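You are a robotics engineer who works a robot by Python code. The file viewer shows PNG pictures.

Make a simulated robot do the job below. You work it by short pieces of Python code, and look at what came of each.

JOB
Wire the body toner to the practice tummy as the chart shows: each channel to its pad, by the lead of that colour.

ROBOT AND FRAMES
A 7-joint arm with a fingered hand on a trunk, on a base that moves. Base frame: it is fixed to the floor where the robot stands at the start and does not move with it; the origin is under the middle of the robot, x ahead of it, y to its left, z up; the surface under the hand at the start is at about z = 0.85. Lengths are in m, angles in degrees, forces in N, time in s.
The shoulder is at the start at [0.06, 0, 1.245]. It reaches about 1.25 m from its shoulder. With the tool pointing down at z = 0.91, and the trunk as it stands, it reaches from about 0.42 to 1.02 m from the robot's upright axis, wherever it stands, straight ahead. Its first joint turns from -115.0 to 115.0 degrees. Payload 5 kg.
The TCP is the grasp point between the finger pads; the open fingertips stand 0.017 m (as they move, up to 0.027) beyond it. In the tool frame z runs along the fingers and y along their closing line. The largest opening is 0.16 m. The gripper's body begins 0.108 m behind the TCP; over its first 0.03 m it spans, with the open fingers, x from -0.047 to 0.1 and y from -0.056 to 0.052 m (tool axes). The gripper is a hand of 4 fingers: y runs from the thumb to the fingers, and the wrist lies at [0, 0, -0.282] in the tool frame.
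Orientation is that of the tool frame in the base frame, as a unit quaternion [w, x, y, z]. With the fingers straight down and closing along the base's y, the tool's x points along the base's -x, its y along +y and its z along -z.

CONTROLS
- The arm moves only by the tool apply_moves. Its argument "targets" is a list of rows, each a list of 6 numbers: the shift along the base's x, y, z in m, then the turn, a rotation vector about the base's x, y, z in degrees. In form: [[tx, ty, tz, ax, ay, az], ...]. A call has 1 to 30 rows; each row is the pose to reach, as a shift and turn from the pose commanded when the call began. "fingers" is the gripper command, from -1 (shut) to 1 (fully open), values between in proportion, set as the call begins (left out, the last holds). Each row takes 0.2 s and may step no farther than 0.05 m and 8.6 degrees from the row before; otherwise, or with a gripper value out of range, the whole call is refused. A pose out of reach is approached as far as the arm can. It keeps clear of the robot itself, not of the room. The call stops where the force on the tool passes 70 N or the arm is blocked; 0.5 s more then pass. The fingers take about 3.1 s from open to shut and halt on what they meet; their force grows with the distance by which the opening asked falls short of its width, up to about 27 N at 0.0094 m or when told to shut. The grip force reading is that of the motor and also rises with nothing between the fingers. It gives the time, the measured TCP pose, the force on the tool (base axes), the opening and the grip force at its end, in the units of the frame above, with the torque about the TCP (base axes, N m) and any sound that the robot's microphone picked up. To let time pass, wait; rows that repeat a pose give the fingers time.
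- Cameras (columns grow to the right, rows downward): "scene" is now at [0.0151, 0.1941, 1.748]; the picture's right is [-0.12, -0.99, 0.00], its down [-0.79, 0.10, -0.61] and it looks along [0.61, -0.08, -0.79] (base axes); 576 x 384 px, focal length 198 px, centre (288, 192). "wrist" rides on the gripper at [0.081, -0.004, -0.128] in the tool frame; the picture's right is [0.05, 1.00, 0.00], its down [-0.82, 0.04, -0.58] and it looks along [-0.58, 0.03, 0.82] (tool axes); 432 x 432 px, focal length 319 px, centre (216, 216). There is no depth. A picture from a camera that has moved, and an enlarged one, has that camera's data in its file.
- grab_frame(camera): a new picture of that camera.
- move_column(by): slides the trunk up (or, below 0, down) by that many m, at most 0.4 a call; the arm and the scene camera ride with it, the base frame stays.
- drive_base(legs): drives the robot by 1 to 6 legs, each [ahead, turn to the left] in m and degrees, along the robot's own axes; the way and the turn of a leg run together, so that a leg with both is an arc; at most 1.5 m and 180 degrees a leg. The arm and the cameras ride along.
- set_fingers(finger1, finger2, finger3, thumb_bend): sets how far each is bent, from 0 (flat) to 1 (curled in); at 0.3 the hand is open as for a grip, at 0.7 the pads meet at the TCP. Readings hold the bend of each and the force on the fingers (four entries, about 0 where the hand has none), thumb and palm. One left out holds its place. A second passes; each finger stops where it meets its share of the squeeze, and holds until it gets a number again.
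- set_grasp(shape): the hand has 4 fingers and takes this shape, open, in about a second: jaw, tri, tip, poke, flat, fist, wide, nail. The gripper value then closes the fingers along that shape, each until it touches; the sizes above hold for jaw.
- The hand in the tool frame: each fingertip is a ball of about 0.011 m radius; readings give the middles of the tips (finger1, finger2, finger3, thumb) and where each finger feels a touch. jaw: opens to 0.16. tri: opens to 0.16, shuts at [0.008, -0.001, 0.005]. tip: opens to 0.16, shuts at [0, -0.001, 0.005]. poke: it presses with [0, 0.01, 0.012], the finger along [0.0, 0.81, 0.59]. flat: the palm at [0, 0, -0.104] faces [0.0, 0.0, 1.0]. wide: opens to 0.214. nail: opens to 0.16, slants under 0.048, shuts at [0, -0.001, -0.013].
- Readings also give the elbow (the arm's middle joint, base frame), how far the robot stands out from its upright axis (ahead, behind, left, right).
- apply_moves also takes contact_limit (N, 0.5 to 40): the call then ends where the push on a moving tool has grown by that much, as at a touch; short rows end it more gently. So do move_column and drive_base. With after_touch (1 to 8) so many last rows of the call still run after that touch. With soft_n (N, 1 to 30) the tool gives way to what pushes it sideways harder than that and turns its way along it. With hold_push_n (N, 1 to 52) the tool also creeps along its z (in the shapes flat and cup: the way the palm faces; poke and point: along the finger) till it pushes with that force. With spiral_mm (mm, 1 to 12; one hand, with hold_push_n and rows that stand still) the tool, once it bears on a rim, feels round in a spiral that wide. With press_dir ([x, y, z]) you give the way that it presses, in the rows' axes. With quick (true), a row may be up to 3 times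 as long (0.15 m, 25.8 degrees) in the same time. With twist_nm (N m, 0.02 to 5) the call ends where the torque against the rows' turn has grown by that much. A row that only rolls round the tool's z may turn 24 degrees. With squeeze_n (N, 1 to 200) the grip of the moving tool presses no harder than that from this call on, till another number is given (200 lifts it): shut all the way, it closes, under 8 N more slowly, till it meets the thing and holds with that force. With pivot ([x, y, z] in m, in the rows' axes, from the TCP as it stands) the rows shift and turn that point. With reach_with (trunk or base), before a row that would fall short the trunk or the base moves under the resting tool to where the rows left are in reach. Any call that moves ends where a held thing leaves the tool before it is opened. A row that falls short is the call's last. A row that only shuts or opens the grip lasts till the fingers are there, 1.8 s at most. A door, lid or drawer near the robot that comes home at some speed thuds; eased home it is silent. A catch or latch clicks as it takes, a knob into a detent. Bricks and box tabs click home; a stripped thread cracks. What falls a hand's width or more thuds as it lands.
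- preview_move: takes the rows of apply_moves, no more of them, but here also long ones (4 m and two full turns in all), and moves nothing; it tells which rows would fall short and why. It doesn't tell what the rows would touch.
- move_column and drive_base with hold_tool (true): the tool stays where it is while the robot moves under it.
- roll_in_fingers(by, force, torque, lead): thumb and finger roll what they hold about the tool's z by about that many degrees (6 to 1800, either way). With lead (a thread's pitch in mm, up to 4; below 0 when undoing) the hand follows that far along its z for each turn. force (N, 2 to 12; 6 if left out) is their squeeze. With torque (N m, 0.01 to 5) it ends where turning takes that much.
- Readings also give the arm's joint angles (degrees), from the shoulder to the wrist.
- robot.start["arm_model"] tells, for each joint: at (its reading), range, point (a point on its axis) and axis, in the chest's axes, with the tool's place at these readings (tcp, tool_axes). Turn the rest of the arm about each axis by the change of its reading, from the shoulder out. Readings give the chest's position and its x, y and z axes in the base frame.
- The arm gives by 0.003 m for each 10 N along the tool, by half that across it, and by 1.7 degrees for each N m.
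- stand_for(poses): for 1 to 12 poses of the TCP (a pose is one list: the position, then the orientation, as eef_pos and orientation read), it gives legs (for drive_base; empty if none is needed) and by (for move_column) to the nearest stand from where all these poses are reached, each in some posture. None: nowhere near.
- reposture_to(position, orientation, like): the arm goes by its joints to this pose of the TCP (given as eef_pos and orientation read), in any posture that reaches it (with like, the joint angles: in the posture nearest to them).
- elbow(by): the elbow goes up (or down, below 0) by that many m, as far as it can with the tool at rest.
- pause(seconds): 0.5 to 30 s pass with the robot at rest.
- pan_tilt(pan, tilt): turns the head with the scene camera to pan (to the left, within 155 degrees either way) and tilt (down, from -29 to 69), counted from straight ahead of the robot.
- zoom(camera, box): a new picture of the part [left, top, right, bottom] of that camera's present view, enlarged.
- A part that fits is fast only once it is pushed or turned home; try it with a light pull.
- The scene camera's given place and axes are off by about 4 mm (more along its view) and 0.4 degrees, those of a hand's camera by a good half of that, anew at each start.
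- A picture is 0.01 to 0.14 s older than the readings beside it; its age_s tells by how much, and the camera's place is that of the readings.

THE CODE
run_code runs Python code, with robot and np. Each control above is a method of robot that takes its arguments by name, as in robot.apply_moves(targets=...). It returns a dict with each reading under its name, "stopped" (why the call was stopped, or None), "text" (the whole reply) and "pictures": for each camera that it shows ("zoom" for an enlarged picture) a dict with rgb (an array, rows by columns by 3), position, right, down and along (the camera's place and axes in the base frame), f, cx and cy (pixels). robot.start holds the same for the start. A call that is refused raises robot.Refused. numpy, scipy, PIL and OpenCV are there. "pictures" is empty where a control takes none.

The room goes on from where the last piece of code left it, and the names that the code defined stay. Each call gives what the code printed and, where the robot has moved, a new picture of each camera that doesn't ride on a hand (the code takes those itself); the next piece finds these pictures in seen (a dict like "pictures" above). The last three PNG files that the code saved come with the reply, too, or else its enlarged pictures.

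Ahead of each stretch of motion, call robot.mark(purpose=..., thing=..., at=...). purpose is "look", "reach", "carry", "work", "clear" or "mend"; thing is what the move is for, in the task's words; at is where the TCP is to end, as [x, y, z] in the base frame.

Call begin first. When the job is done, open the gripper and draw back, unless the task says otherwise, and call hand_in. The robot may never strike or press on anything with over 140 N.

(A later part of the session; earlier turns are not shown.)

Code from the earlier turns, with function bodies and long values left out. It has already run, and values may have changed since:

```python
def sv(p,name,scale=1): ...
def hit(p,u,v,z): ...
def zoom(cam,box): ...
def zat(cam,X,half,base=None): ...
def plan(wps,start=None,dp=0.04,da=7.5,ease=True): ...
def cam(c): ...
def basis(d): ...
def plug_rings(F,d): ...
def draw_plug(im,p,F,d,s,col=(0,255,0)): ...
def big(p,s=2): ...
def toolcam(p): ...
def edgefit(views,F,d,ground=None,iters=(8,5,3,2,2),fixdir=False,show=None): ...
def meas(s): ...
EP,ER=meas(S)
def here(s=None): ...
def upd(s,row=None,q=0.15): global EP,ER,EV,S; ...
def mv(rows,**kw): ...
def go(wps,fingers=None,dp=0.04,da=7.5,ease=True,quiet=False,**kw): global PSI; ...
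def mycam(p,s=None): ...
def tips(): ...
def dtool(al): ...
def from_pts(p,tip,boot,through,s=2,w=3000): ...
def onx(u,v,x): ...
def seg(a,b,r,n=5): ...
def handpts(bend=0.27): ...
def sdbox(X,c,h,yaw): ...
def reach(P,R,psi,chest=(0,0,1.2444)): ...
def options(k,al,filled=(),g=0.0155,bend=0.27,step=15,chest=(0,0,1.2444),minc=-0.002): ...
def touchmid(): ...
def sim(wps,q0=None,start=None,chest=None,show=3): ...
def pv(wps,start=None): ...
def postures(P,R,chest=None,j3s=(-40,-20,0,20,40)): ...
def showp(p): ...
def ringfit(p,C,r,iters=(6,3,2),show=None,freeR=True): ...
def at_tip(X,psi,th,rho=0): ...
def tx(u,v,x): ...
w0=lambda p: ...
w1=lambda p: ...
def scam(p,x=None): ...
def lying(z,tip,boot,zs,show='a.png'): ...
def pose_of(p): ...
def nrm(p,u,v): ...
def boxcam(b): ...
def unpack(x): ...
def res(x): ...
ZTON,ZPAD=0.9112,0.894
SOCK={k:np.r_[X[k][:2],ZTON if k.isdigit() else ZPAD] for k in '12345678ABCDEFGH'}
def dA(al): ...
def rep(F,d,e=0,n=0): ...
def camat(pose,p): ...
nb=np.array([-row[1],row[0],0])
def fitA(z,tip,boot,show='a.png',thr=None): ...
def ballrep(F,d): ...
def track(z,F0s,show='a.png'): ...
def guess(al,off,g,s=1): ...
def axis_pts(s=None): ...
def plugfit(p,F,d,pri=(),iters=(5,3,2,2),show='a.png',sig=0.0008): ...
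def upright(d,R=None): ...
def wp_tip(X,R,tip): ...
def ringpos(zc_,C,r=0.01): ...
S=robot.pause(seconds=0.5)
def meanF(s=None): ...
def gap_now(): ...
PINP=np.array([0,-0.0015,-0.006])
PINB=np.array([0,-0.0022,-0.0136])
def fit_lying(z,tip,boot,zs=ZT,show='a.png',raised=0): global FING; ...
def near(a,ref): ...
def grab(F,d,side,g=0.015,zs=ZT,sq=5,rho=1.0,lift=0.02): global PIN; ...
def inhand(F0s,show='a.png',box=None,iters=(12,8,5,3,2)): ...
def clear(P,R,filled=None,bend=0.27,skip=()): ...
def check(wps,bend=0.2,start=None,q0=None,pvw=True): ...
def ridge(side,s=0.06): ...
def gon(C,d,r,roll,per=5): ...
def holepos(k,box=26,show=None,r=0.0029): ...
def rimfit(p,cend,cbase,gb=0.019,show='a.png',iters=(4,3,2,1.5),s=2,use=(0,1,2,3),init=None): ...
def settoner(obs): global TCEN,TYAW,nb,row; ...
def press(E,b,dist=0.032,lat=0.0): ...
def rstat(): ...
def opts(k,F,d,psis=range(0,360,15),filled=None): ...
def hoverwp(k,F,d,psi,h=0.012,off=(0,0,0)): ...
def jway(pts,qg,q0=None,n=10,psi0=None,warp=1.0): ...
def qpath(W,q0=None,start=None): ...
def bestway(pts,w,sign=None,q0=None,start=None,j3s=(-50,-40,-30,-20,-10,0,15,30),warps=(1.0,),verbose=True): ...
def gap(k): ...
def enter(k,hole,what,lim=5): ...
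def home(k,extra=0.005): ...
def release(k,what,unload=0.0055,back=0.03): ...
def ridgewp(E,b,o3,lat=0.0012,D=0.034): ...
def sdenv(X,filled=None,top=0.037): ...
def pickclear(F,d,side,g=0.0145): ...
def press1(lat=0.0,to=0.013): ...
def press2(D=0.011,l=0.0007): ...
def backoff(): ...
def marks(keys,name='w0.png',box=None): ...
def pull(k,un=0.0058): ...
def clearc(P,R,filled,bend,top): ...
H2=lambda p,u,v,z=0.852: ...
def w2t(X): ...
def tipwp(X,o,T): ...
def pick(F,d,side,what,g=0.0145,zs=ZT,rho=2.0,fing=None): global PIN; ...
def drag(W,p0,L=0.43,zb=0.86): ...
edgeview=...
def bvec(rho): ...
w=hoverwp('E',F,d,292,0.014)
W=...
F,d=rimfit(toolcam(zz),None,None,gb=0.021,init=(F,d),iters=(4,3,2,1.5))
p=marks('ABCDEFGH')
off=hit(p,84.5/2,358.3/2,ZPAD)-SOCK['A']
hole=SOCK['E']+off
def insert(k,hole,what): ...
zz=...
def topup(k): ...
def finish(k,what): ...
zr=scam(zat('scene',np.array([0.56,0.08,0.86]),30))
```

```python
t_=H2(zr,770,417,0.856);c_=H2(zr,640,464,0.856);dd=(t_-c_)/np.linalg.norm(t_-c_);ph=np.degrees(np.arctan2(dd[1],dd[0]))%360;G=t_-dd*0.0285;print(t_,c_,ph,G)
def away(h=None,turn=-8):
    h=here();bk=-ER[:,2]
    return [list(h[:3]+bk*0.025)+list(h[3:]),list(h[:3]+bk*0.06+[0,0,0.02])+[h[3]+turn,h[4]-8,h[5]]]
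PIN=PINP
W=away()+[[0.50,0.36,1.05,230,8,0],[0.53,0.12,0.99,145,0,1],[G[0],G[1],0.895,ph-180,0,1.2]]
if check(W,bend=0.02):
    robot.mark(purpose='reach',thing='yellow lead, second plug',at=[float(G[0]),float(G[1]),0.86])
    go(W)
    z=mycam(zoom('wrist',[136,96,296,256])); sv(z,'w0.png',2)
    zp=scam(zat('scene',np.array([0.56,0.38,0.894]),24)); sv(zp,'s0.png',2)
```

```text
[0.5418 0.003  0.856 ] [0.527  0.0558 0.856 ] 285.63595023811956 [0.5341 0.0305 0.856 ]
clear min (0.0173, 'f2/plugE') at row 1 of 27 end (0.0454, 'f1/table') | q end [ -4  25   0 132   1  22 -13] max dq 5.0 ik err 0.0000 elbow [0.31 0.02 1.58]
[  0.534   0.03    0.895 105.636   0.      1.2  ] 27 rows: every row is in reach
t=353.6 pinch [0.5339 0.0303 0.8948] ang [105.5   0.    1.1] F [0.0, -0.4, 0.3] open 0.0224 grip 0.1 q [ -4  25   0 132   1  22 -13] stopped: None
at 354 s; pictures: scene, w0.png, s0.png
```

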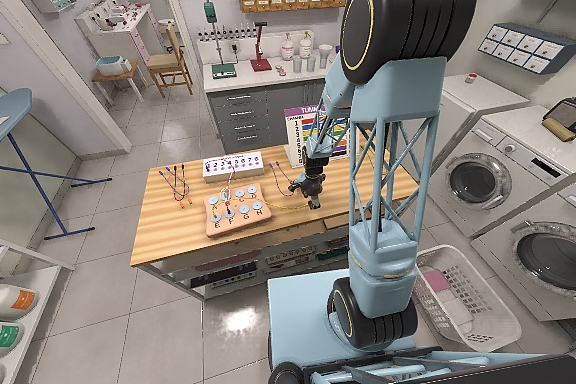

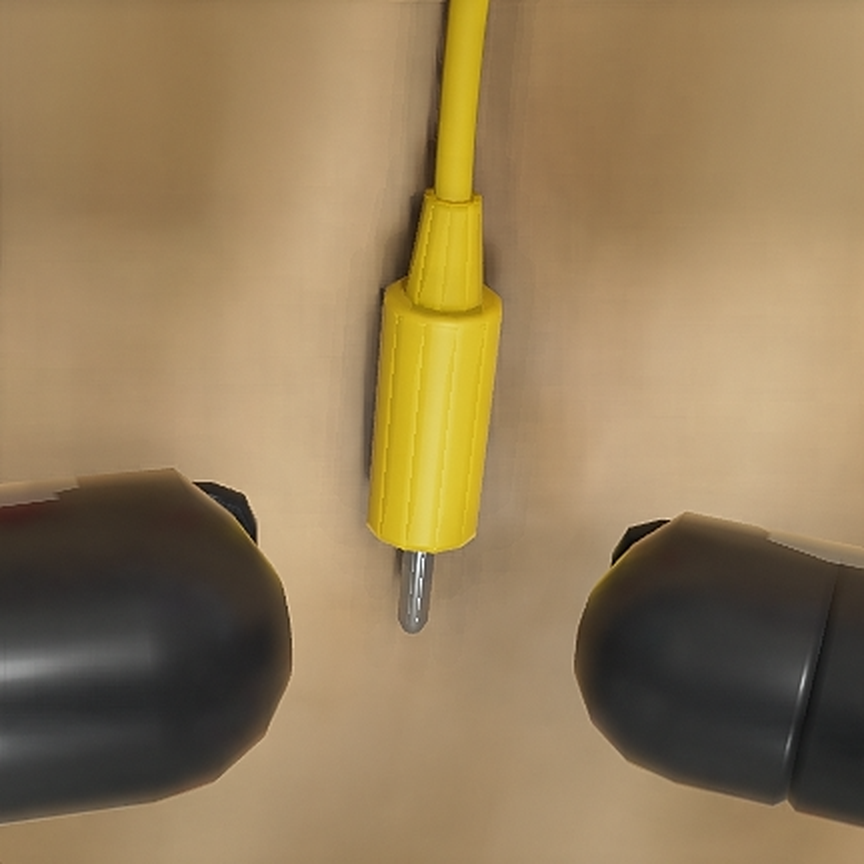

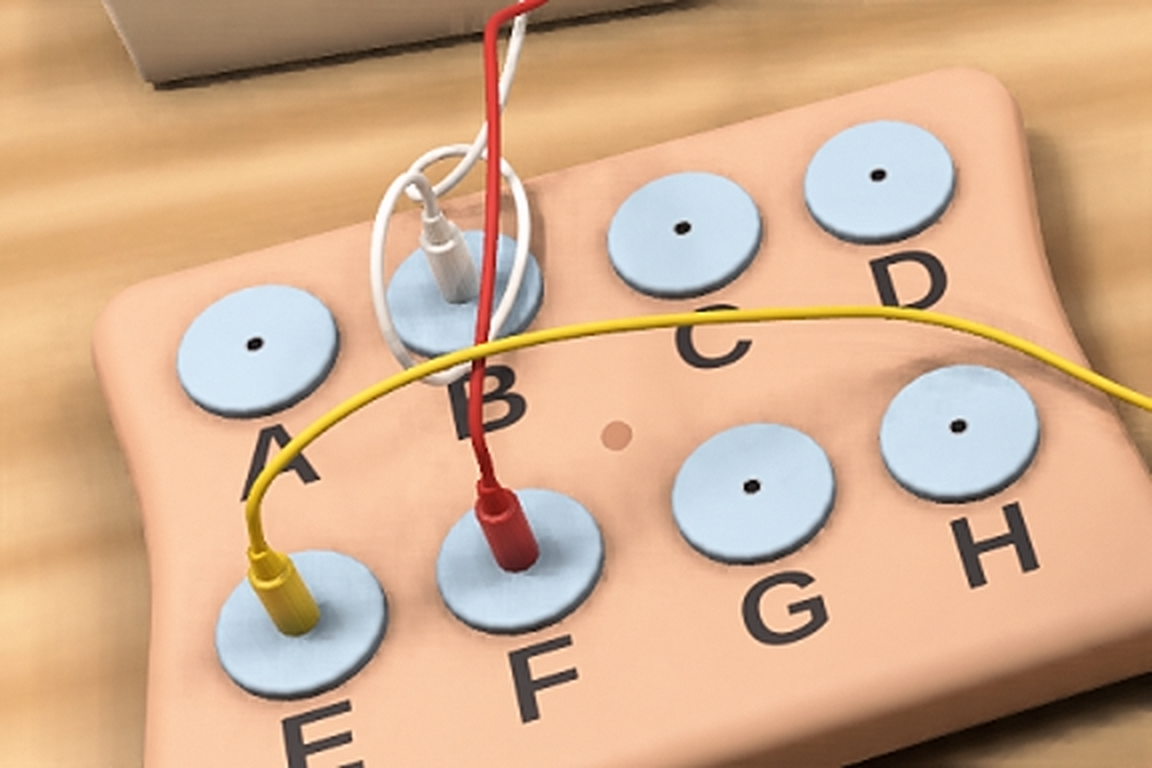

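```python
F,d,ph=fit_lying(z,(412,631),(455,197),show='w0.png');print(pickclear(F,d,-1))
F,d=pick(F,d,-1,'yellow lead, second plug',rho=1.0)
E,b,o3=ridge(-1,0.005);wr=ridgewp(E,b,o3,lat=0.0008)
W=bestway([[0.555,0.08,0.94],[0.66,0.15,0.985],[0.765,0.195,0.975]],wr,sign=-1,warps=(0.85,1,1.25))
def span(W,k):
    P,_=plan(W,dp=0.01,ease=False);return np.linalg.norm(P[:,:3]-SOCK[k]-[0,0,0.04],axis=1).round(3)
sp=span(W,'E');print(sp[0],sp.max(),sp[-1]);print(check(W,bend=0.22))
```

```text
picked [0.5391 0.0153 0.856 ] 283.5 L 0.0498 fit [0.5386 0.0163 0.8577] 283.6 slope -1.1 e 0.21 n 218
[(0.1098, 'cam/tummy'), (0.1098, 'cam/tummy')]
down [0.536  0.0314 0.8554] [0.0, 0.0, 0.1, 0.0, 0.8, 0.0] [None, None, None, [0.0, -0.0241, -0.0006]] True
shut 0.0054 [0.2, 3.7, 1.6, 0.1, 3.8, 0.1] [None, [0.0003, 0.0032, -0.0096], [-0.0307, 0.1153, 0.0022], [-0.0005, -0.0078, -0.0088]]
0.0046 [0.0, 3.8, 0.0, 0.0, 3.9, 0.0] [None, [0.0003, 0.0024, -0.0088], None, [-0.0004, -0.0068, -0.0088]]
face [-0.0147 -0.0023 -0.007 ] alpha 0.6 skew 0.0 tip [-0.0287 -0.0023 -0.0068] err 0.28 n 164 axis z at x=0: -0.0072
   ball line: 14.7 mm behind the face, off axis 6.4 mm
cost 258 aim [ -9  43   0 121 -27 -52 -32] warp 1.25 ends [ -9  43  -1 121 -27 -52 -31] rows 12 max dq 8 psi 185
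cost 259 aim [  4  44  15 121 -24 -48 -43] warp 1.25 ends [ -4  43   6 121 -26 -50 -36] rows 12 max dq 9 psi 185
cost 264 aim [  4  44  15 121 -24 -48 -43] warp 1 ends [ -3  43   6 121 -26 -50 -36] rows 12 max dq 8 psi 185
0.417 0.417 0.394
clear min (0.0384, 'th/toner') at row 12 of 12 end (0.0384, 'th/toner') | q end [ -9  43  -1 121 -27 -52 -31] max dq 8.0 ik err 0.0000 elbow [0.43 0.06 1.48]
[  0.804   0.205   0.936 184.816 -55.     45.   ] 12 rows: every row is in reach
True
at 360 s; pictures: scene, w0.png, a.png
```

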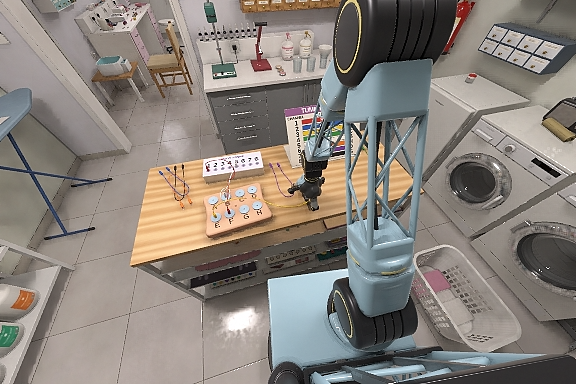

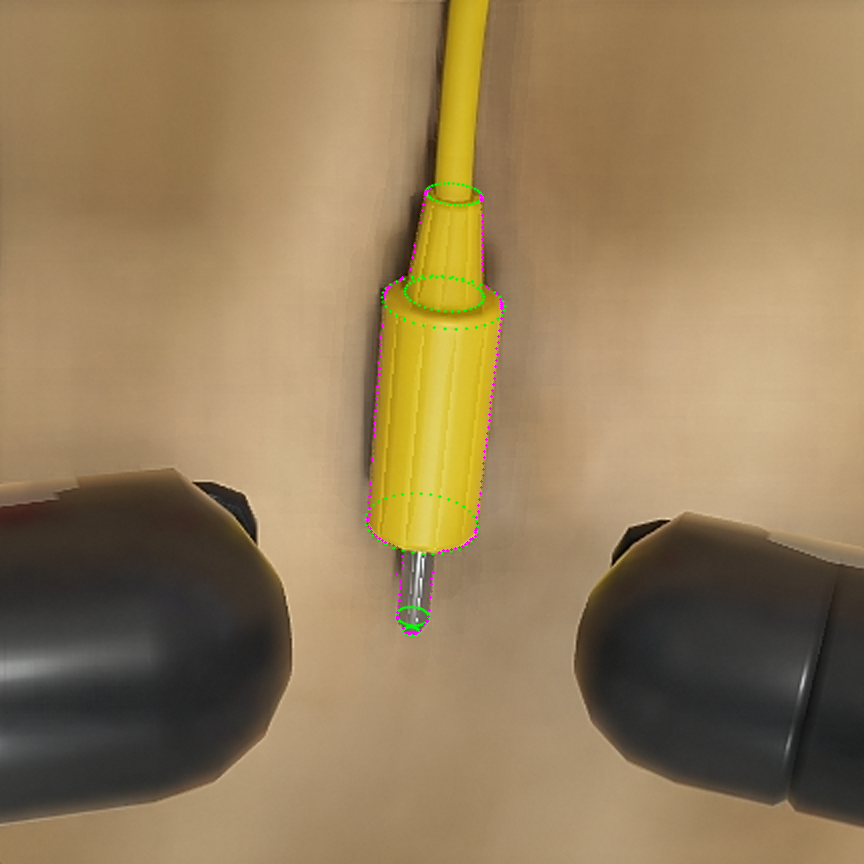

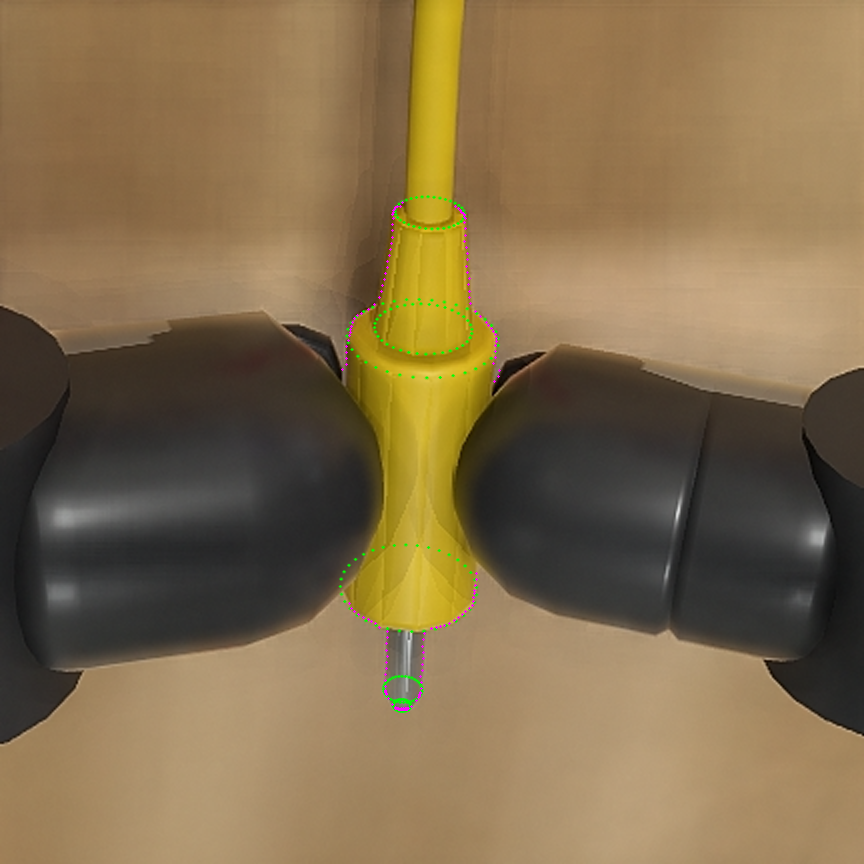

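```python
robot.mark(purpose='carry',thing='yellow lead, second plug',at=[float(v) for v in wr[:3]])
go(W);print(S['finger forces'])
F,d=inhand([(F,d)],show=None);edgeview()
zp=scam(zat('scene',np.array([0.64,0.36,0.9]),34)); sv(zp,'s0.png',2)
```

```text
t=363.0 pinch [0.8036 0.2047 0.9355] ang [184.9 -55.1  45. ] F [-0.7, 0.2, 0.3] open 0.0038 grip 5.4 q [ -9  43  -1 121 -27 -52 -31] stopped: None
   > touch: [-, [0.0005, 0.003, -0.0033], -, [-0.0011, -0.0084, -0.0024]]
[0.0, 4.3, 0.0, 0.0, 4.0, 0.0]
face [-0.0173 -0.0031 -0.0017] alpha -9.4 skew -2.1 tip [-0.0311 -0.0036 -0.004 ] err 0.41 n 136 axis z at x=0: 0.0012
   ball line: 15.2 mm behind the face, off axis 14.6 mm
lateral 0.0002
at 363 s; pictures: scene, w0.png, s0.png
```

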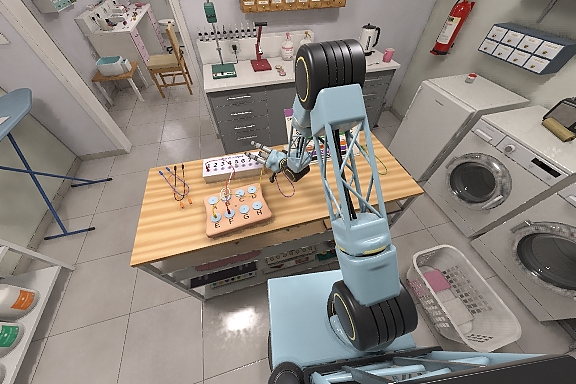

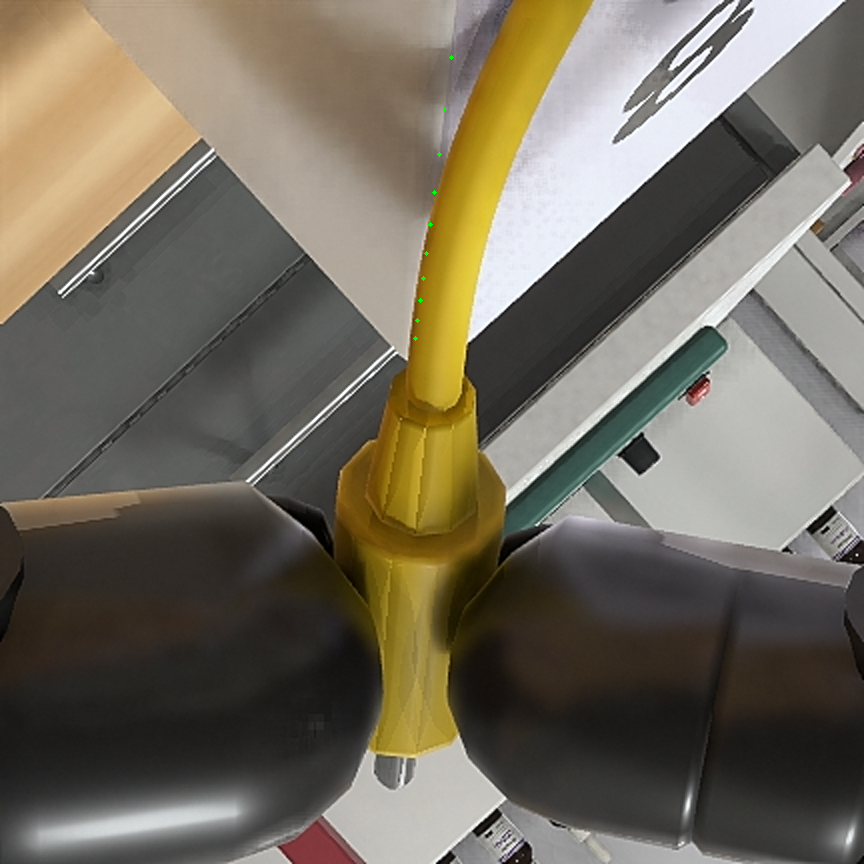

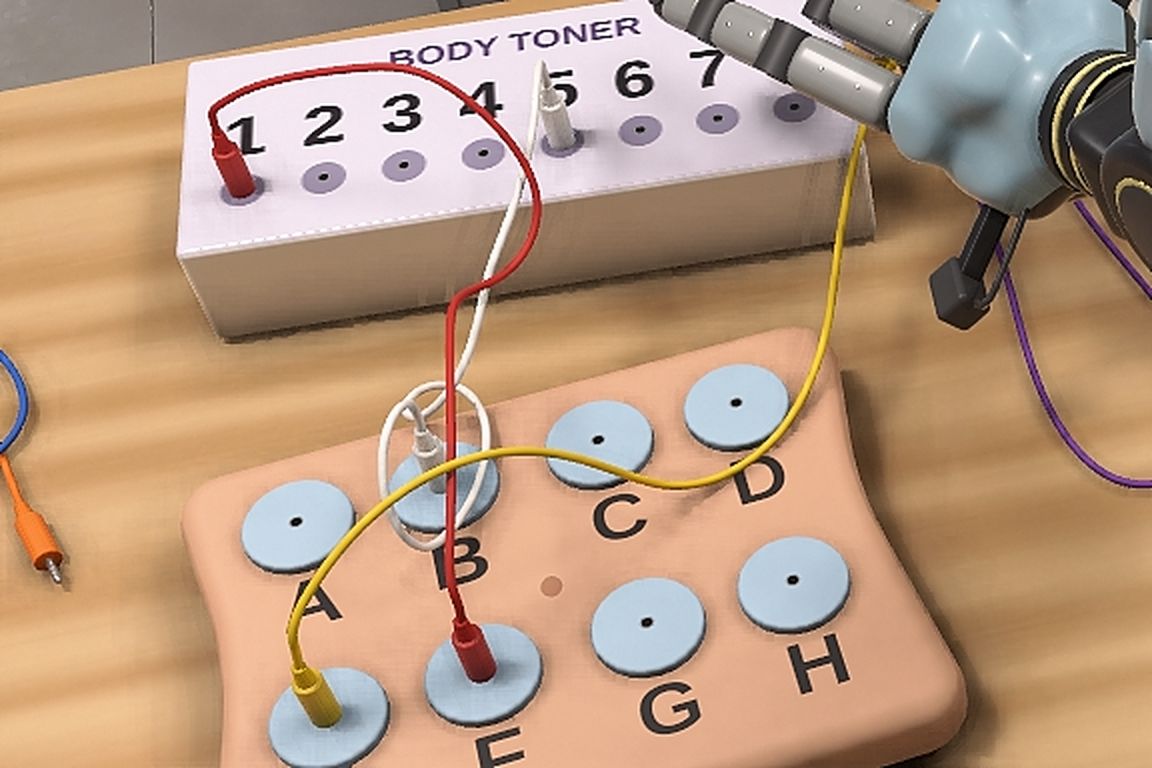

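```python
F,d=inhand([guess(15,0.012,0.019,-1),guess(22,0.011,0.02,-1),guess(10,0.013,0.017,-1)],show='a.png',iters=(6,4,3,2))
for nm_,t in (('boot end',0.036),('rim',0.026),('face',0)):
    B_=EP+ER@(F-d*t);print(nm_,'b %.4f y %.4f s %.4f'%((B_-E)@b,(B_-E)@ER[:,1],(B_-E)@nb))
print('ball s %.4f'%((here()[:3]-E)@nb))
```

```text
face [-0.0145 -0.0028  0.006 ] alpha 20.2 skew -1.2 tip [-0.0277 -0.0031  0.0109] err 0.25 n 124 axis z at x=0: 0.0007
   ball line: 20.5 mm behind the face, off axis 13.4 mm
boot end b 0.0143 y 0.0004 s -0.0052
rim b 0.0200 y 0.0002 s 0.0030
face b 0.0348 y -0.0004 s 0.0243
ball s -0.0001
at 363 s; pictures: a.png
```

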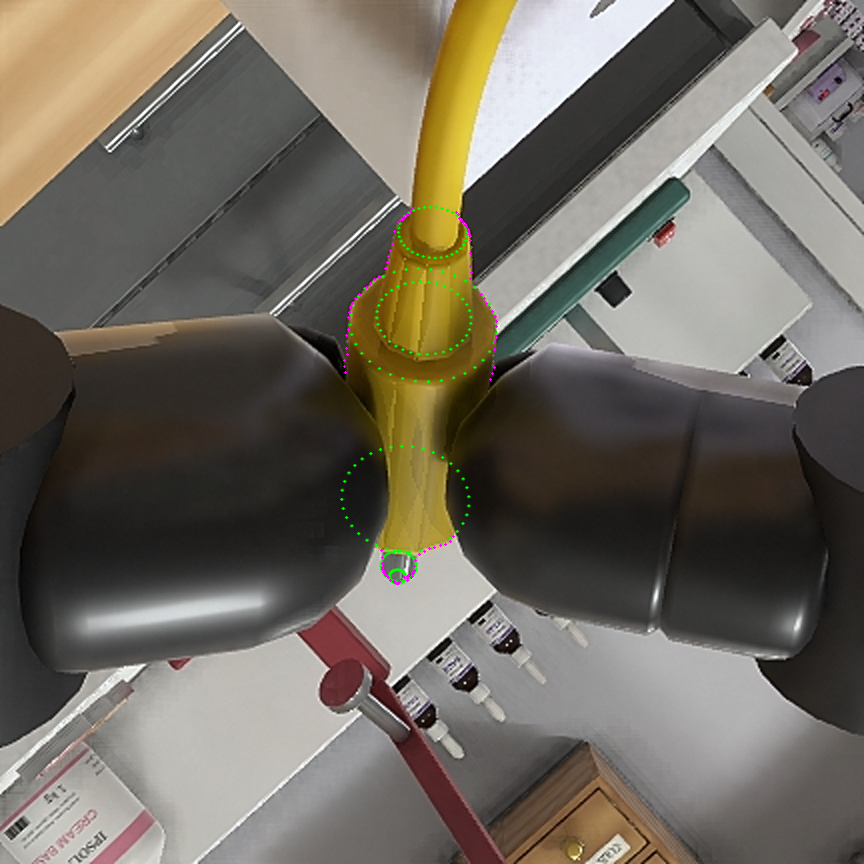

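```python
robot.mark(purpose='work',thing='yellow lead, second plug',at=[float(v) for v in E+b*0.006])
y=ER[:,1]
mv([list(-b*t+y*l+nb*a) for t,l,a in ((0.005,0,0),(0.010,0,0),(0.0125,0,0.0004),(0.0145,0,0.0022),(0.0165,0,0.004),(0.0185,0,0.006),(0.0205,0.0002,0.0075),(0.0215,0.0002,0.008),(0.0215,0.0002,0.008))],fingers=-1,squeeze_n=4);upd(S);rstat()
zz=zoom('wrist',[176,166,256,246]); sv(zz,'w0.png',2)
```

```text
force b 5.6 y 0.2 lateral 0.0002 from E 0.0146 [None, [0.0031, 0.003, -0.0054], None, [0.0031, -0.0079, -0.0059]] 0.0044 [0.0, 4.8, 0.0, 0.0, 5.3, 0.0]
at 366 s; pictures: scene, w0.png
```

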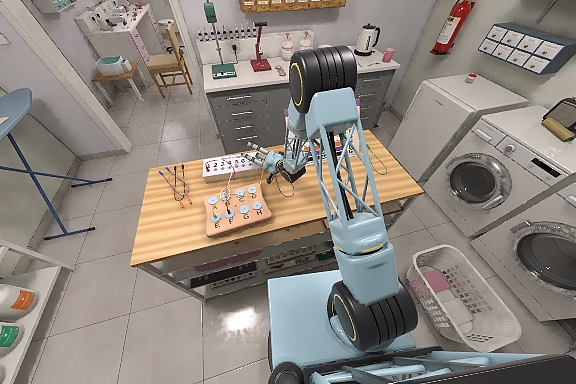

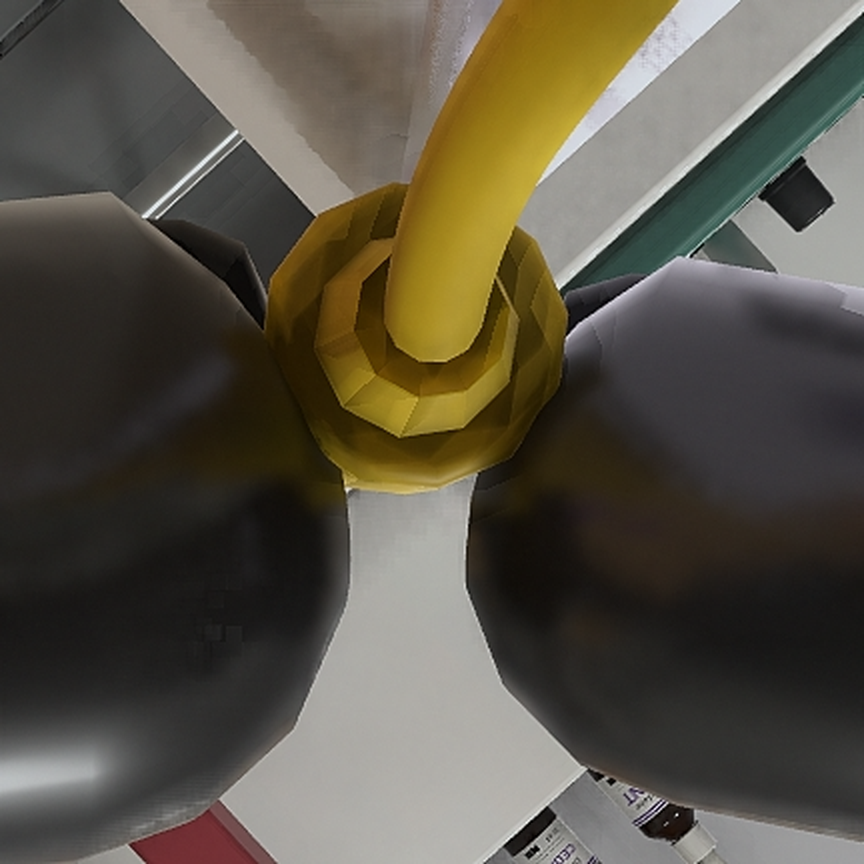

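```python
F,d=rimfit(toolcam(zz),(430,318),(416,335),gb=0.022,iters=(3,2,1.5,1.5),show=None)
g_=(F-PINB)@d;adv=np.clip((g_-0.021)*1.5,-0.003,0.005);print(adv)
def pushin(D,adv,l=0.0004,sq=2):
    y=ER[:,1]
    mv([list(-b*D*f+y*l*f+nb*adv*f) for f in (0.15,0.3,0.45,0.58,0.7,0.8,0.9,1,1,1,1)],fingers=-1,squeeze_n=sq);upd(S);rstat()
pushin(0.0105,adv)
if (here()[:3]-E)@b<0.0088: backoff()
zz=zoom('wrist',[176,166,256,246]); sv(zz,'w0.png',2)
```

```text
score 56 radii [0.0028 0.0039 0.006  0.006 ]
face [-0.0059 -0.003   0.0097] alpha 55.0 skew -1.8 tip [-0.014  -0.0034  0.0212] err 0.00 n 0 axis z at x=0: 0.0013
   ball line: 22.6 mm behind the face, off axis 8.5 mm
   world dir [ 0.9979  0.0605 -0.0221]
0.0022768346638255797
force b 11.6 y -5.9 lateral -0.0024 from E 0.0083 [None, [0.0049, 0.0032, -0.0054], None, [0.0018, -0.008, -0.0129]] 0.0069 [0.0, 6.4, 0.0, 0.0, 10.7, 0.0]
force b 0.5 y 0.6 lateral 0.0014 from E 0.0269 [None, [0.0021, 0.0046, -0.0107], None, [0.0018, -0.0083, -0.0119]] 0.0044 [0.1, 9.4, 0.0, 0.1, 9.8, 0.1]
at 370 s; pictures: scene, w0.png
```

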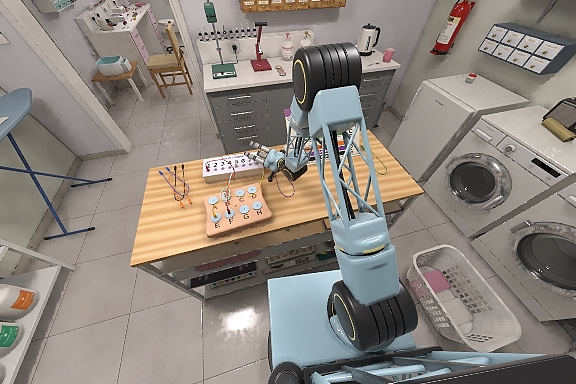

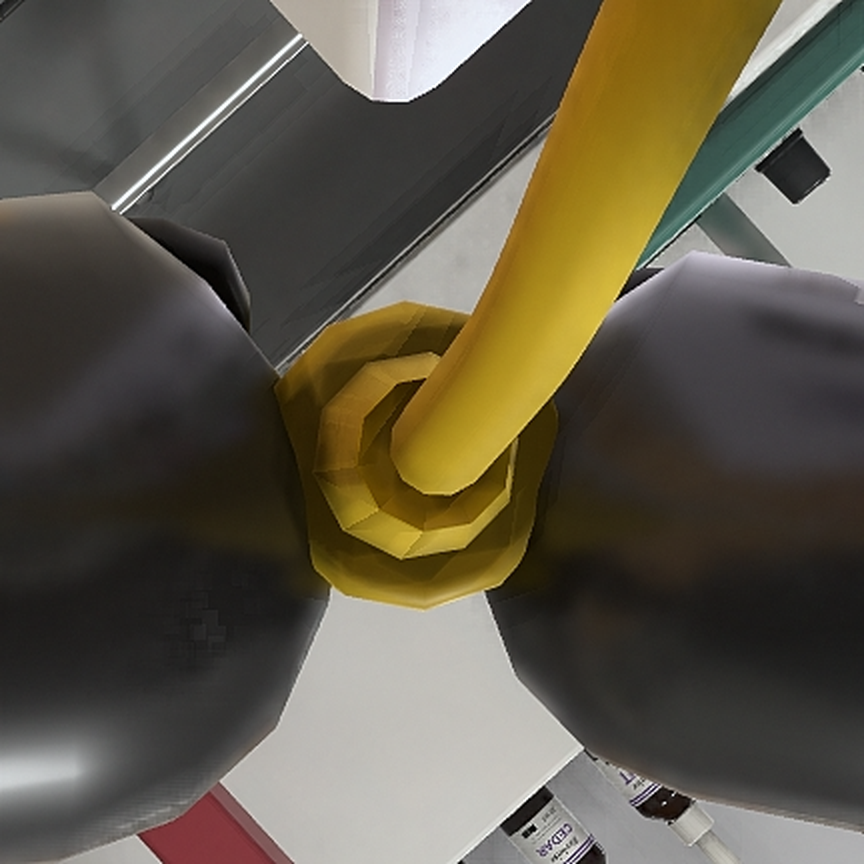

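```python
F,d=rimfit(toolcam(zz),(436,454),(415,455),gb=0.021,iters=(3,2,1.5,1.5))
opts('3',F,d)
for uv in ((215,112),(270,80),(330,70),(400,69),(450,88),(500,140),(536,200),(510,268),(455,305)):
    print(uv,[np.round(H2(zp,*uv,z_)[:2],3) for z_ in (0.95,0.97,0.99)])
sv(cam('wrist'),'w0.png',2)
```

```text
score 64 radii [0.0028 0.004  0.006  0.006 ]
face [-0.0096 -0.0032  0.0072] alpha 55.4 skew -2.7 tip [-0.0176 -0.0039  0.0187] err 0.00 n 0 axis z at x=0: -0.0067
   ball line: 22.7 mm behind the face, off axis 3.9 mm
   world dir [ 0.9978  0.0554 -0.0371]
3 225:-3(f3/toner) 240:11(f3/plug1) 255:20(th/toner) 270:20(th/toner) 285:20(th/toner) 300:20(th/toner) 315:16(th/plug1) 330:4(th/plug1) 345:1(th/plug1)
(215, 112) [array([0.783, 0.51 ]), array([0.761, 0.501]), array([0.739, 0.492])]
(270, 80) [array([0.801, 0.488]), array([0.779, 0.479]), array([0.756, 0.471])]
(330, 70) [array([0.804, 0.462]), array([0.782, 0.454]), array([0.759, 0.446])]
(400, 69) [array([0.801, 0.43 ]), array([0.778, 0.423]), array([0.756, 0.416])]
(450, 88) [array([0.785, 0.407]), array([0.763, 0.401]), array([0.741, 0.395])]
(500, 140) [array([0.749, 0.383]), array([0.728, 0.378]), array([0.707, 0.372])]
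(536, 200) [array([0.71 , 0.366]), array([0.69 , 0.361]), array([0.67 , 0.356])]
(510, 268) [array([0.671, 0.375]), array([0.653, 0.37 ]), array([0.634, 0.365])]
(455, 305) [array([0.653, 0.397]), array([0.635, 0.391]), array([0.617, 0.385])]
at 370 s; pictures: a.png, w0.png
```

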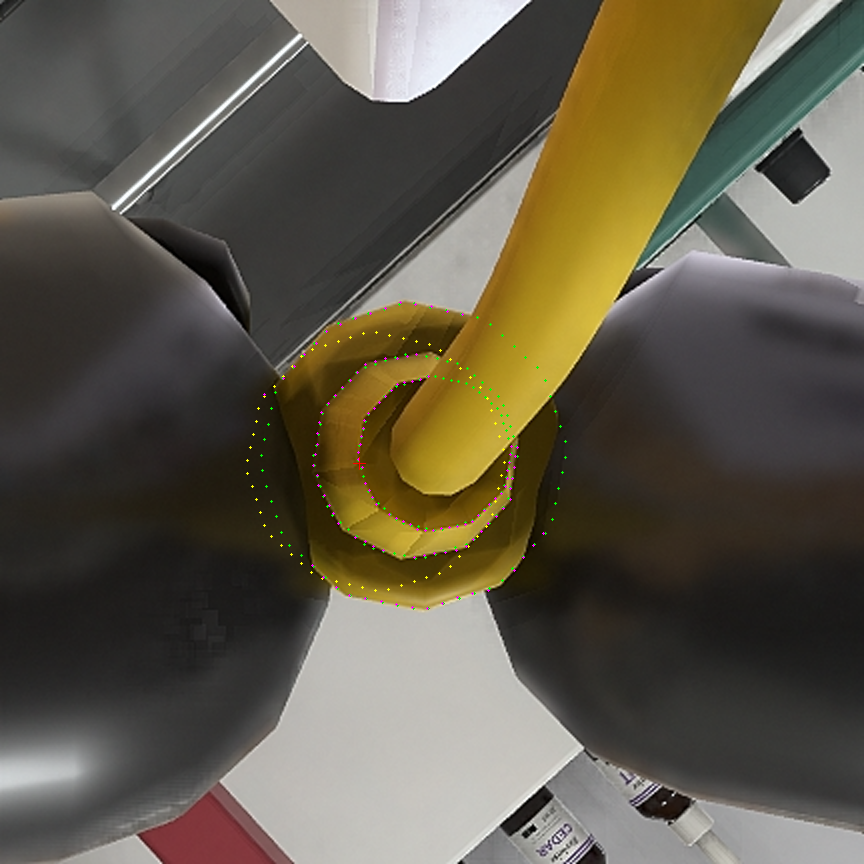

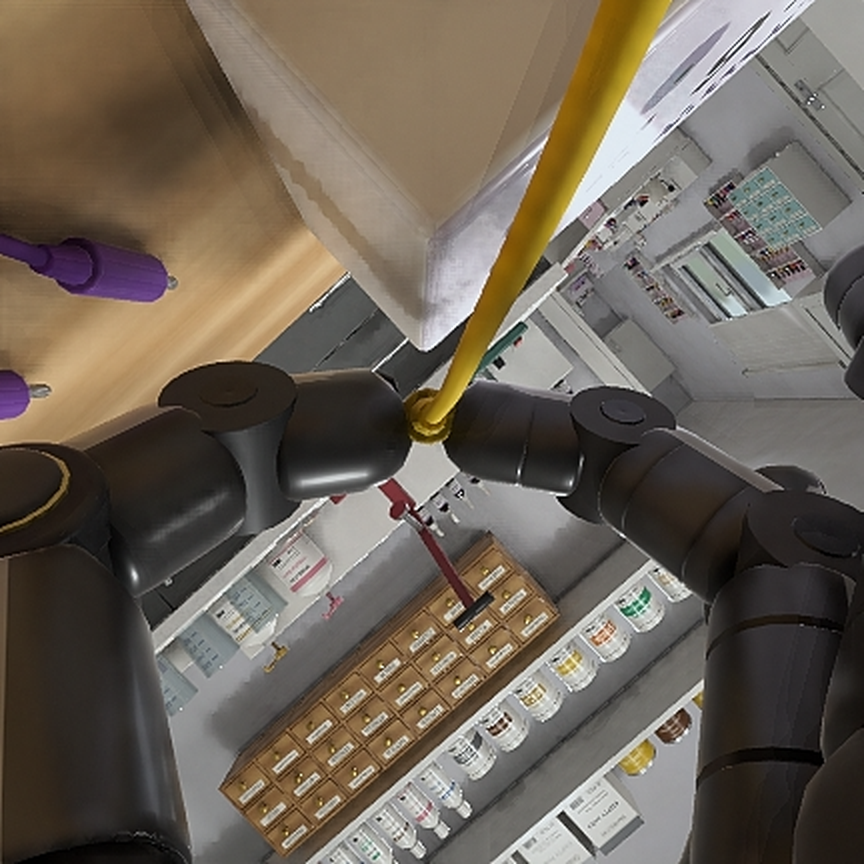

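```python
w=hoverwp('3',F,d,288,0.014)
pre=[w[0]+0.022,w[1]+0.002,w[2]+0.012]+list(w[3:])
W=bestway([[0.76,0.22,1.0],[0.73,0.31,1.06],[0.79,0.42,1.05]],pre,sign=1,warps=(0.7,0.85,1,1.25),j3s=(-30,-20,-10,0,15,30))+[w]
print(span(W,'E').max());q=sim(W)
if check(W,bend=0.28):
    robot.mark(purpose='carry',thing='yellow lead plug to channel 3',at=[float(v) for v in w[:3]])
    go(W); print(S['finger forces'])
    zz=zoom('wrist',[176,166,256,246]);F,d=rimfit(toolcam(zz),None,None,gb=0.022,init=(F,d),iters=(6,4,3,2,1.5))
    p=marks('12345')
```

```text
cost 698 aim [ -51   67  -30   46   -5   83 -163] warp 1.25 ends [ -35   65   12   46  -41   89 -148] rows 23 max dq 7 psi 288
cost 703 aim [ -51   67  -30   46   -5   83 -163] warp 1 ends [ -35   65   14   46  -43   90 -148] rows 23 max dq 7 psi 288
cost 704 aim [ -51   67  -30   46   -5   83 -163] warp 0.85 ends [ -34   65   16   46  -44   90 -147] rows 23 max dq 7 psi 288
0.392
1 [  0.79   0.21   0.96 186.37 -54.4   37.81] [-13  39  -3 123 -26 -46 -36] 0.0000 elbow [0.4  0.07 1.51]
4 [  0.76   0.22   1.01 192.77 -51.31  16.95] [-23  29 -10 125 -25 -29 -50] 0.0000 elbow [0.32 0.1  1.56]
7 [  0.74   0.27   1.05 203.55 -45.29  -1.32] [-34  24 -14 122 -27 -11 -62] 0.0000 elbow [0.26 0.12 1.58]
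10 [  0.73   0.32   1.06 218.18 -33.65 -15.72] [-34  24  -7 114 -35   8 -71] 0.0000 elbow [0.26 0.13 1.58]
13 [  0.75   0.37   1.06 236.86 -16.27 -24.74] [-29  30   5 100 -37  29 -88] 0.0000 elbow [0.31 0.14 1.55]
16 [  0.78   0.41   1.05 258.07   4.34 -25.19] [ -30   40   10   82  -38   51 -108] 0.0000 elbow [0.36 0.18 1.5 ]
19 [  0.8    0.43   1.03 275.6   22.41 -15.64] [ -32   50   12   66  -39   70 -127] 0.0000 elbow [0.4  0.23 1.43]
22 [  0.8    0.44   0.99 287.12  33.74   1.04] [ -35   63   13   48  -41   88 -147] 0.0000 elbow [0.44 0.27 1.33]
23 [  0.78   0.44   0.96 288.    34.59   2.68] [ -36   63   13   53  -41   86 -145] 0.0000 elbow [0.43 0.28 1.33]
clear min (0.0458, 'th/toner') at row 1 of 23 end (0.0482, 'th/toner') | q end [ -36   63   13   53  -41   86 -145] max dq 7.0 ik err 0.0000 elbow [0.43 0.28 1.33]
[  0.778   0.441   0.962 288.     34.589   2.678] 23 rows: every row is in reach
t=375.1 pinch [0.7782 0.4404 0.9618] ang [288.   34.6   2.3] F [-0.1, 0.1, -0.4] open 0.0038 grip 8.9 q [ -36   62   12   53  -40   86 -145] stopped: None
   > touch: [-, [0.002, 0.0042, -0.0095], -, [0.0029, -0.0066, -0.0105]]
[0.1, 9.5, 0.1, 0.0, 9.2, 0.0]
score 30 radii [0.0028 0.0039 0.006  0.006 ]
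face [-0.0075 -0.0047  0.0066] alpha 57.8 skew -5.4 tip [-0.015  -0.006   0.0184] err 0.00 n 0 axis z at x=0: -0.0053
   ball line: 21.5 mm behind the face, off axis 4.4 mm
   world dir [ 0.0635 -0.0216 -0.9977]
at 375 s; pictures: scene, a.png, w0.png
```

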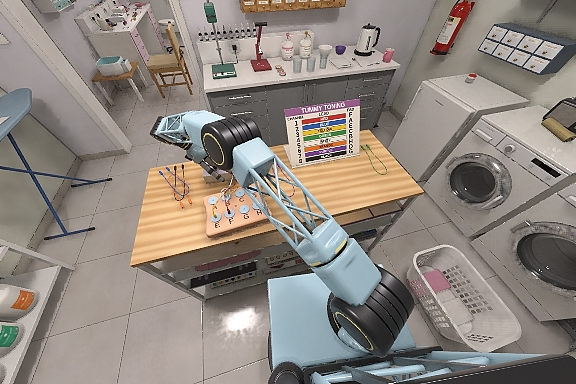

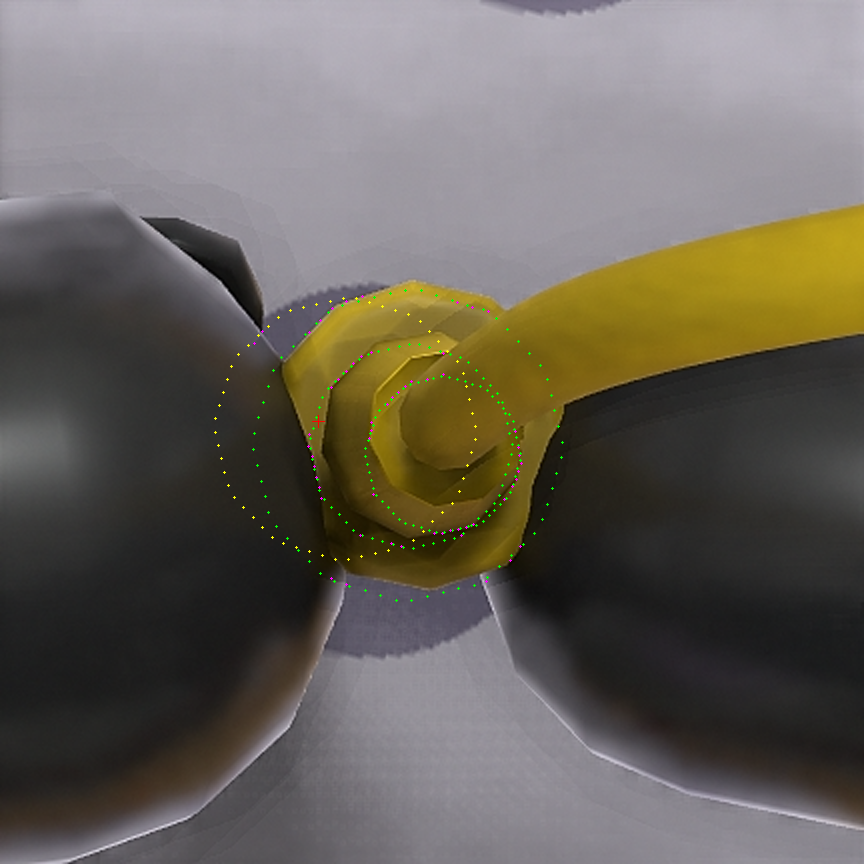

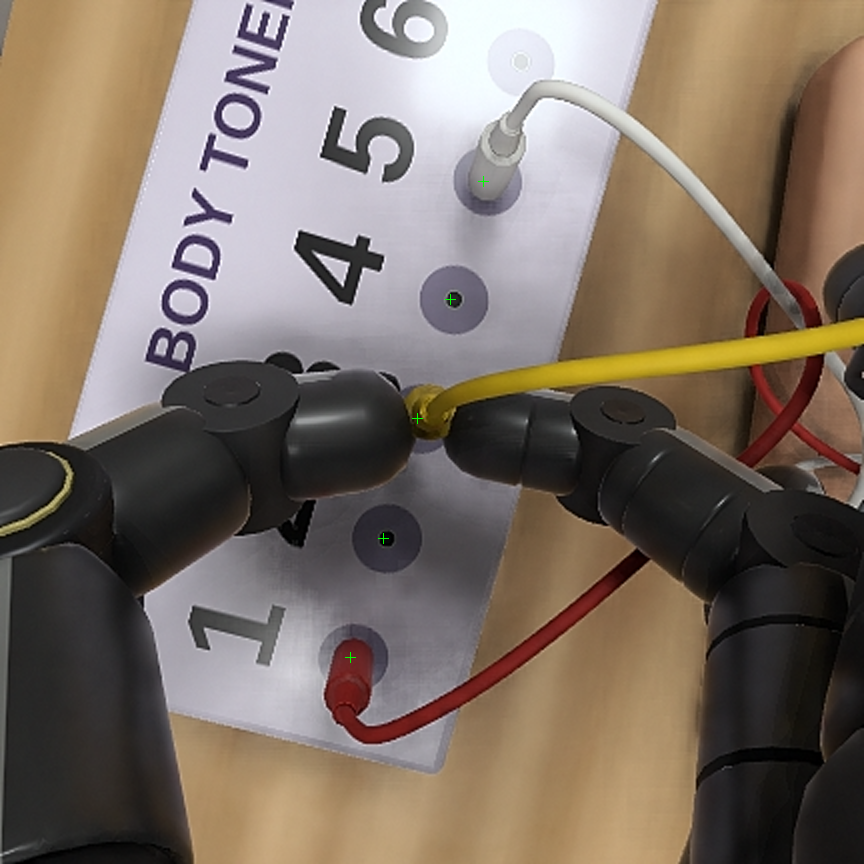

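```python
F,d=rimfit(toolcam(zz),(447,428),(423,435),gb=0.022,iters=(3,2,1.5,1.5))
off=np.mean([hit(p,u/2,v/2,ZTON)-SOCK[k] for k,(u,v) in {'4':(453.7,299.5),'2':(387,538.5)}.items()],0);print(off)
```

```text
score 58 radii [0.0028 0.0039 0.006  0.006 ]
face [-0.0093 -0.0034  0.008 ] alpha 55.1 skew -3.6 tip [-0.0173 -0.0042  0.0194] err 0.00 n 0 axis z at x=0: -0.0054
   ball line: 23.2 mm behind the face, off axis 4.7 mm
   world dir [ 0.0182  0.013  -0.9998]
[-0.0008 -0.0003  0.    ]
at 375 s; pictures: a.png
```

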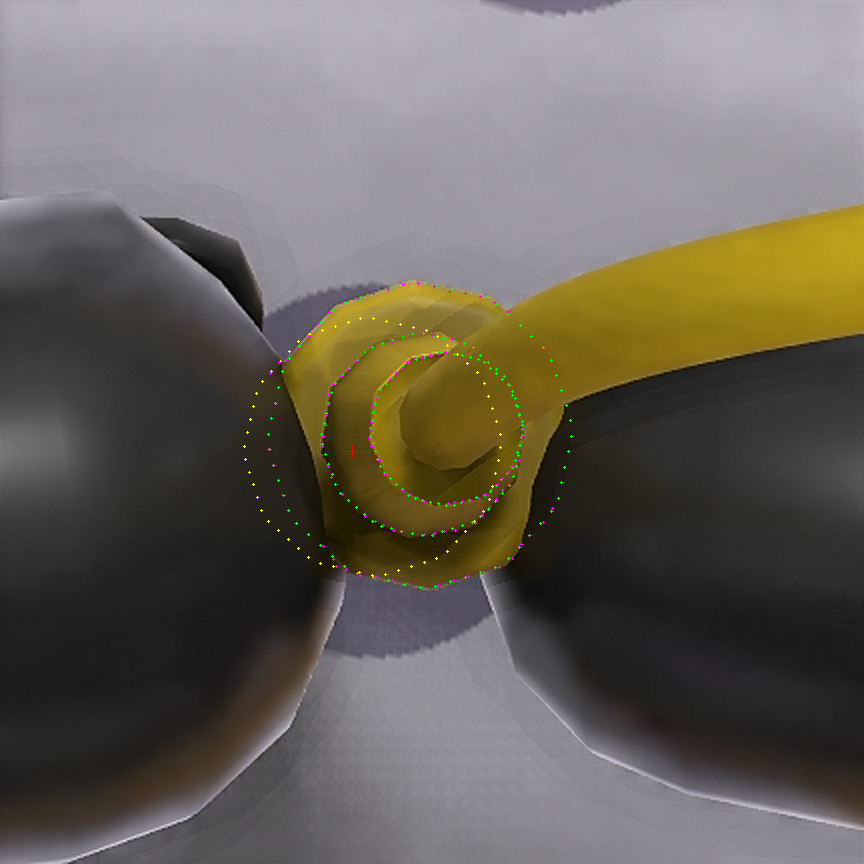

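```python
hole=SOCK['3']+off
if insert('3',hole,'yellow plug into channel 3'):
    topup('3')
zz=zoom('wrist',[176,166,256,246]); F2,d2=rimfit(toolcam(zz),None,None,gb=0.022,init=(F,d),iters=(4,3,2,1.5)); print(EP+ER@F2)
```

```text
tip off [-0.2  0.   3.8]
stopped face above 5.2 mm side [ 0.8 -0. ] F [0.2, 0.2, -0.9] [0.0, 16.4, 0.0, 0.0, 17.2, 0.1] [None, [0.0007, 0.0036, -0.0091], None, [0.0019, -0.007, -0.0086]] False
stopped face above -1.1 F [-0.1, -0.5, 1.9] snap True
pressed [-1.02 -1.88 13.65] face above -2.3 False [0.0, 25.8, 0.0, 0.1, 24.2, 0.0] [None, [-0.0005, 0.0031, -0.0074], None, [0.0, -0.007, -0.0067]] [0.27, 0.74, 0.27, 0.59]
score 58 radii [0.0027 0.0039 0.006  0.006 ]
face [-0.0078 -0.0025  0.006 ] alpha 55.7 skew -2.4 tip [-0.0157 -0.0031  0.0175] err 0.00 n 0 axis z at x=0: -0.0054
   ball line: 20.7 mm behind the face, off axis 4.6 mm
   world dir [-0.0106 -0.0186 -0.9998]
[0.779  0.436  0.9115]
at 381 s; pictures: scene, a.png
```

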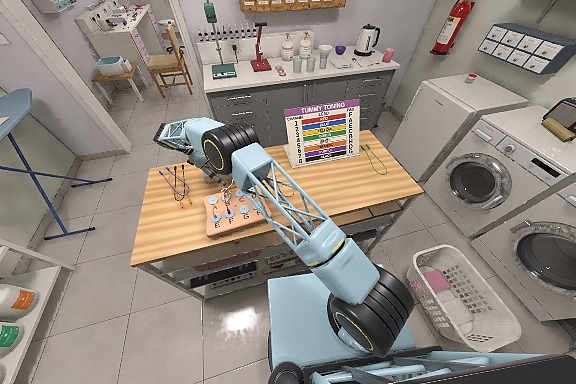

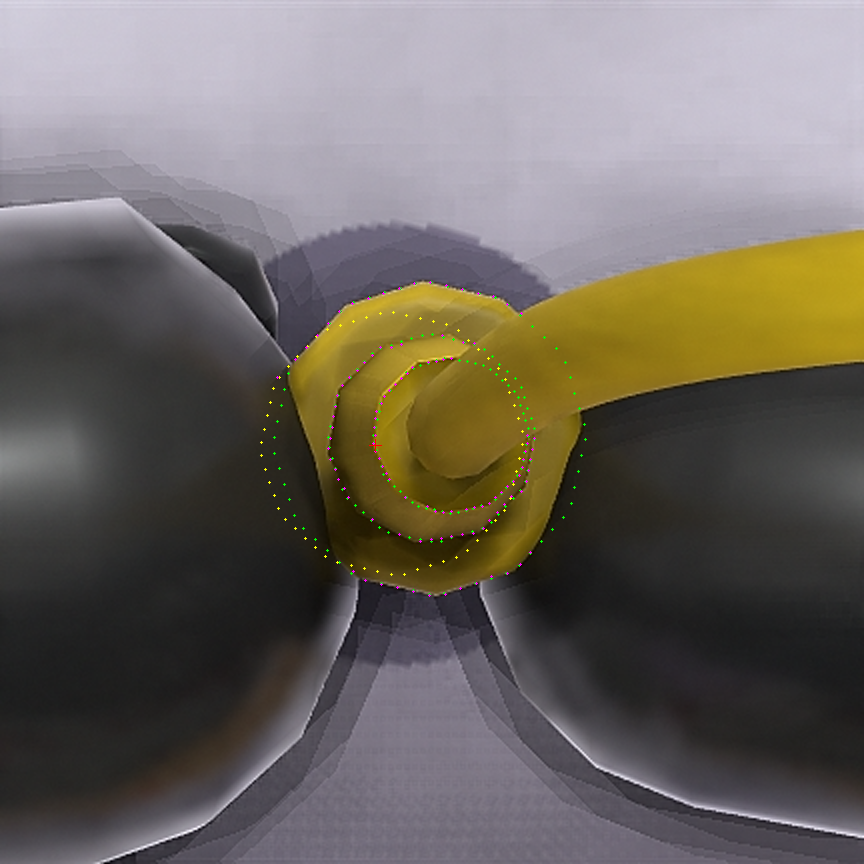

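```python
finish('3','yellow plug in channel 3')
zg=scam(zat('scene',np.array([0.79,-0.41,0.856]),22)); sv(zg,'s0.png',2)
sv(cam('wrist'),'w0.png',1.5)
```

```text
pull from 2.7 N: stopped in row 8: the force on the tool changed by as much as was asked; the commanded pose now lies on the row's line, as far along as the tool got [0.3, -0.4, -0.1] rose 2.4
CHECK
at 384 s; pictures: scene, s0.png, w0.png
```

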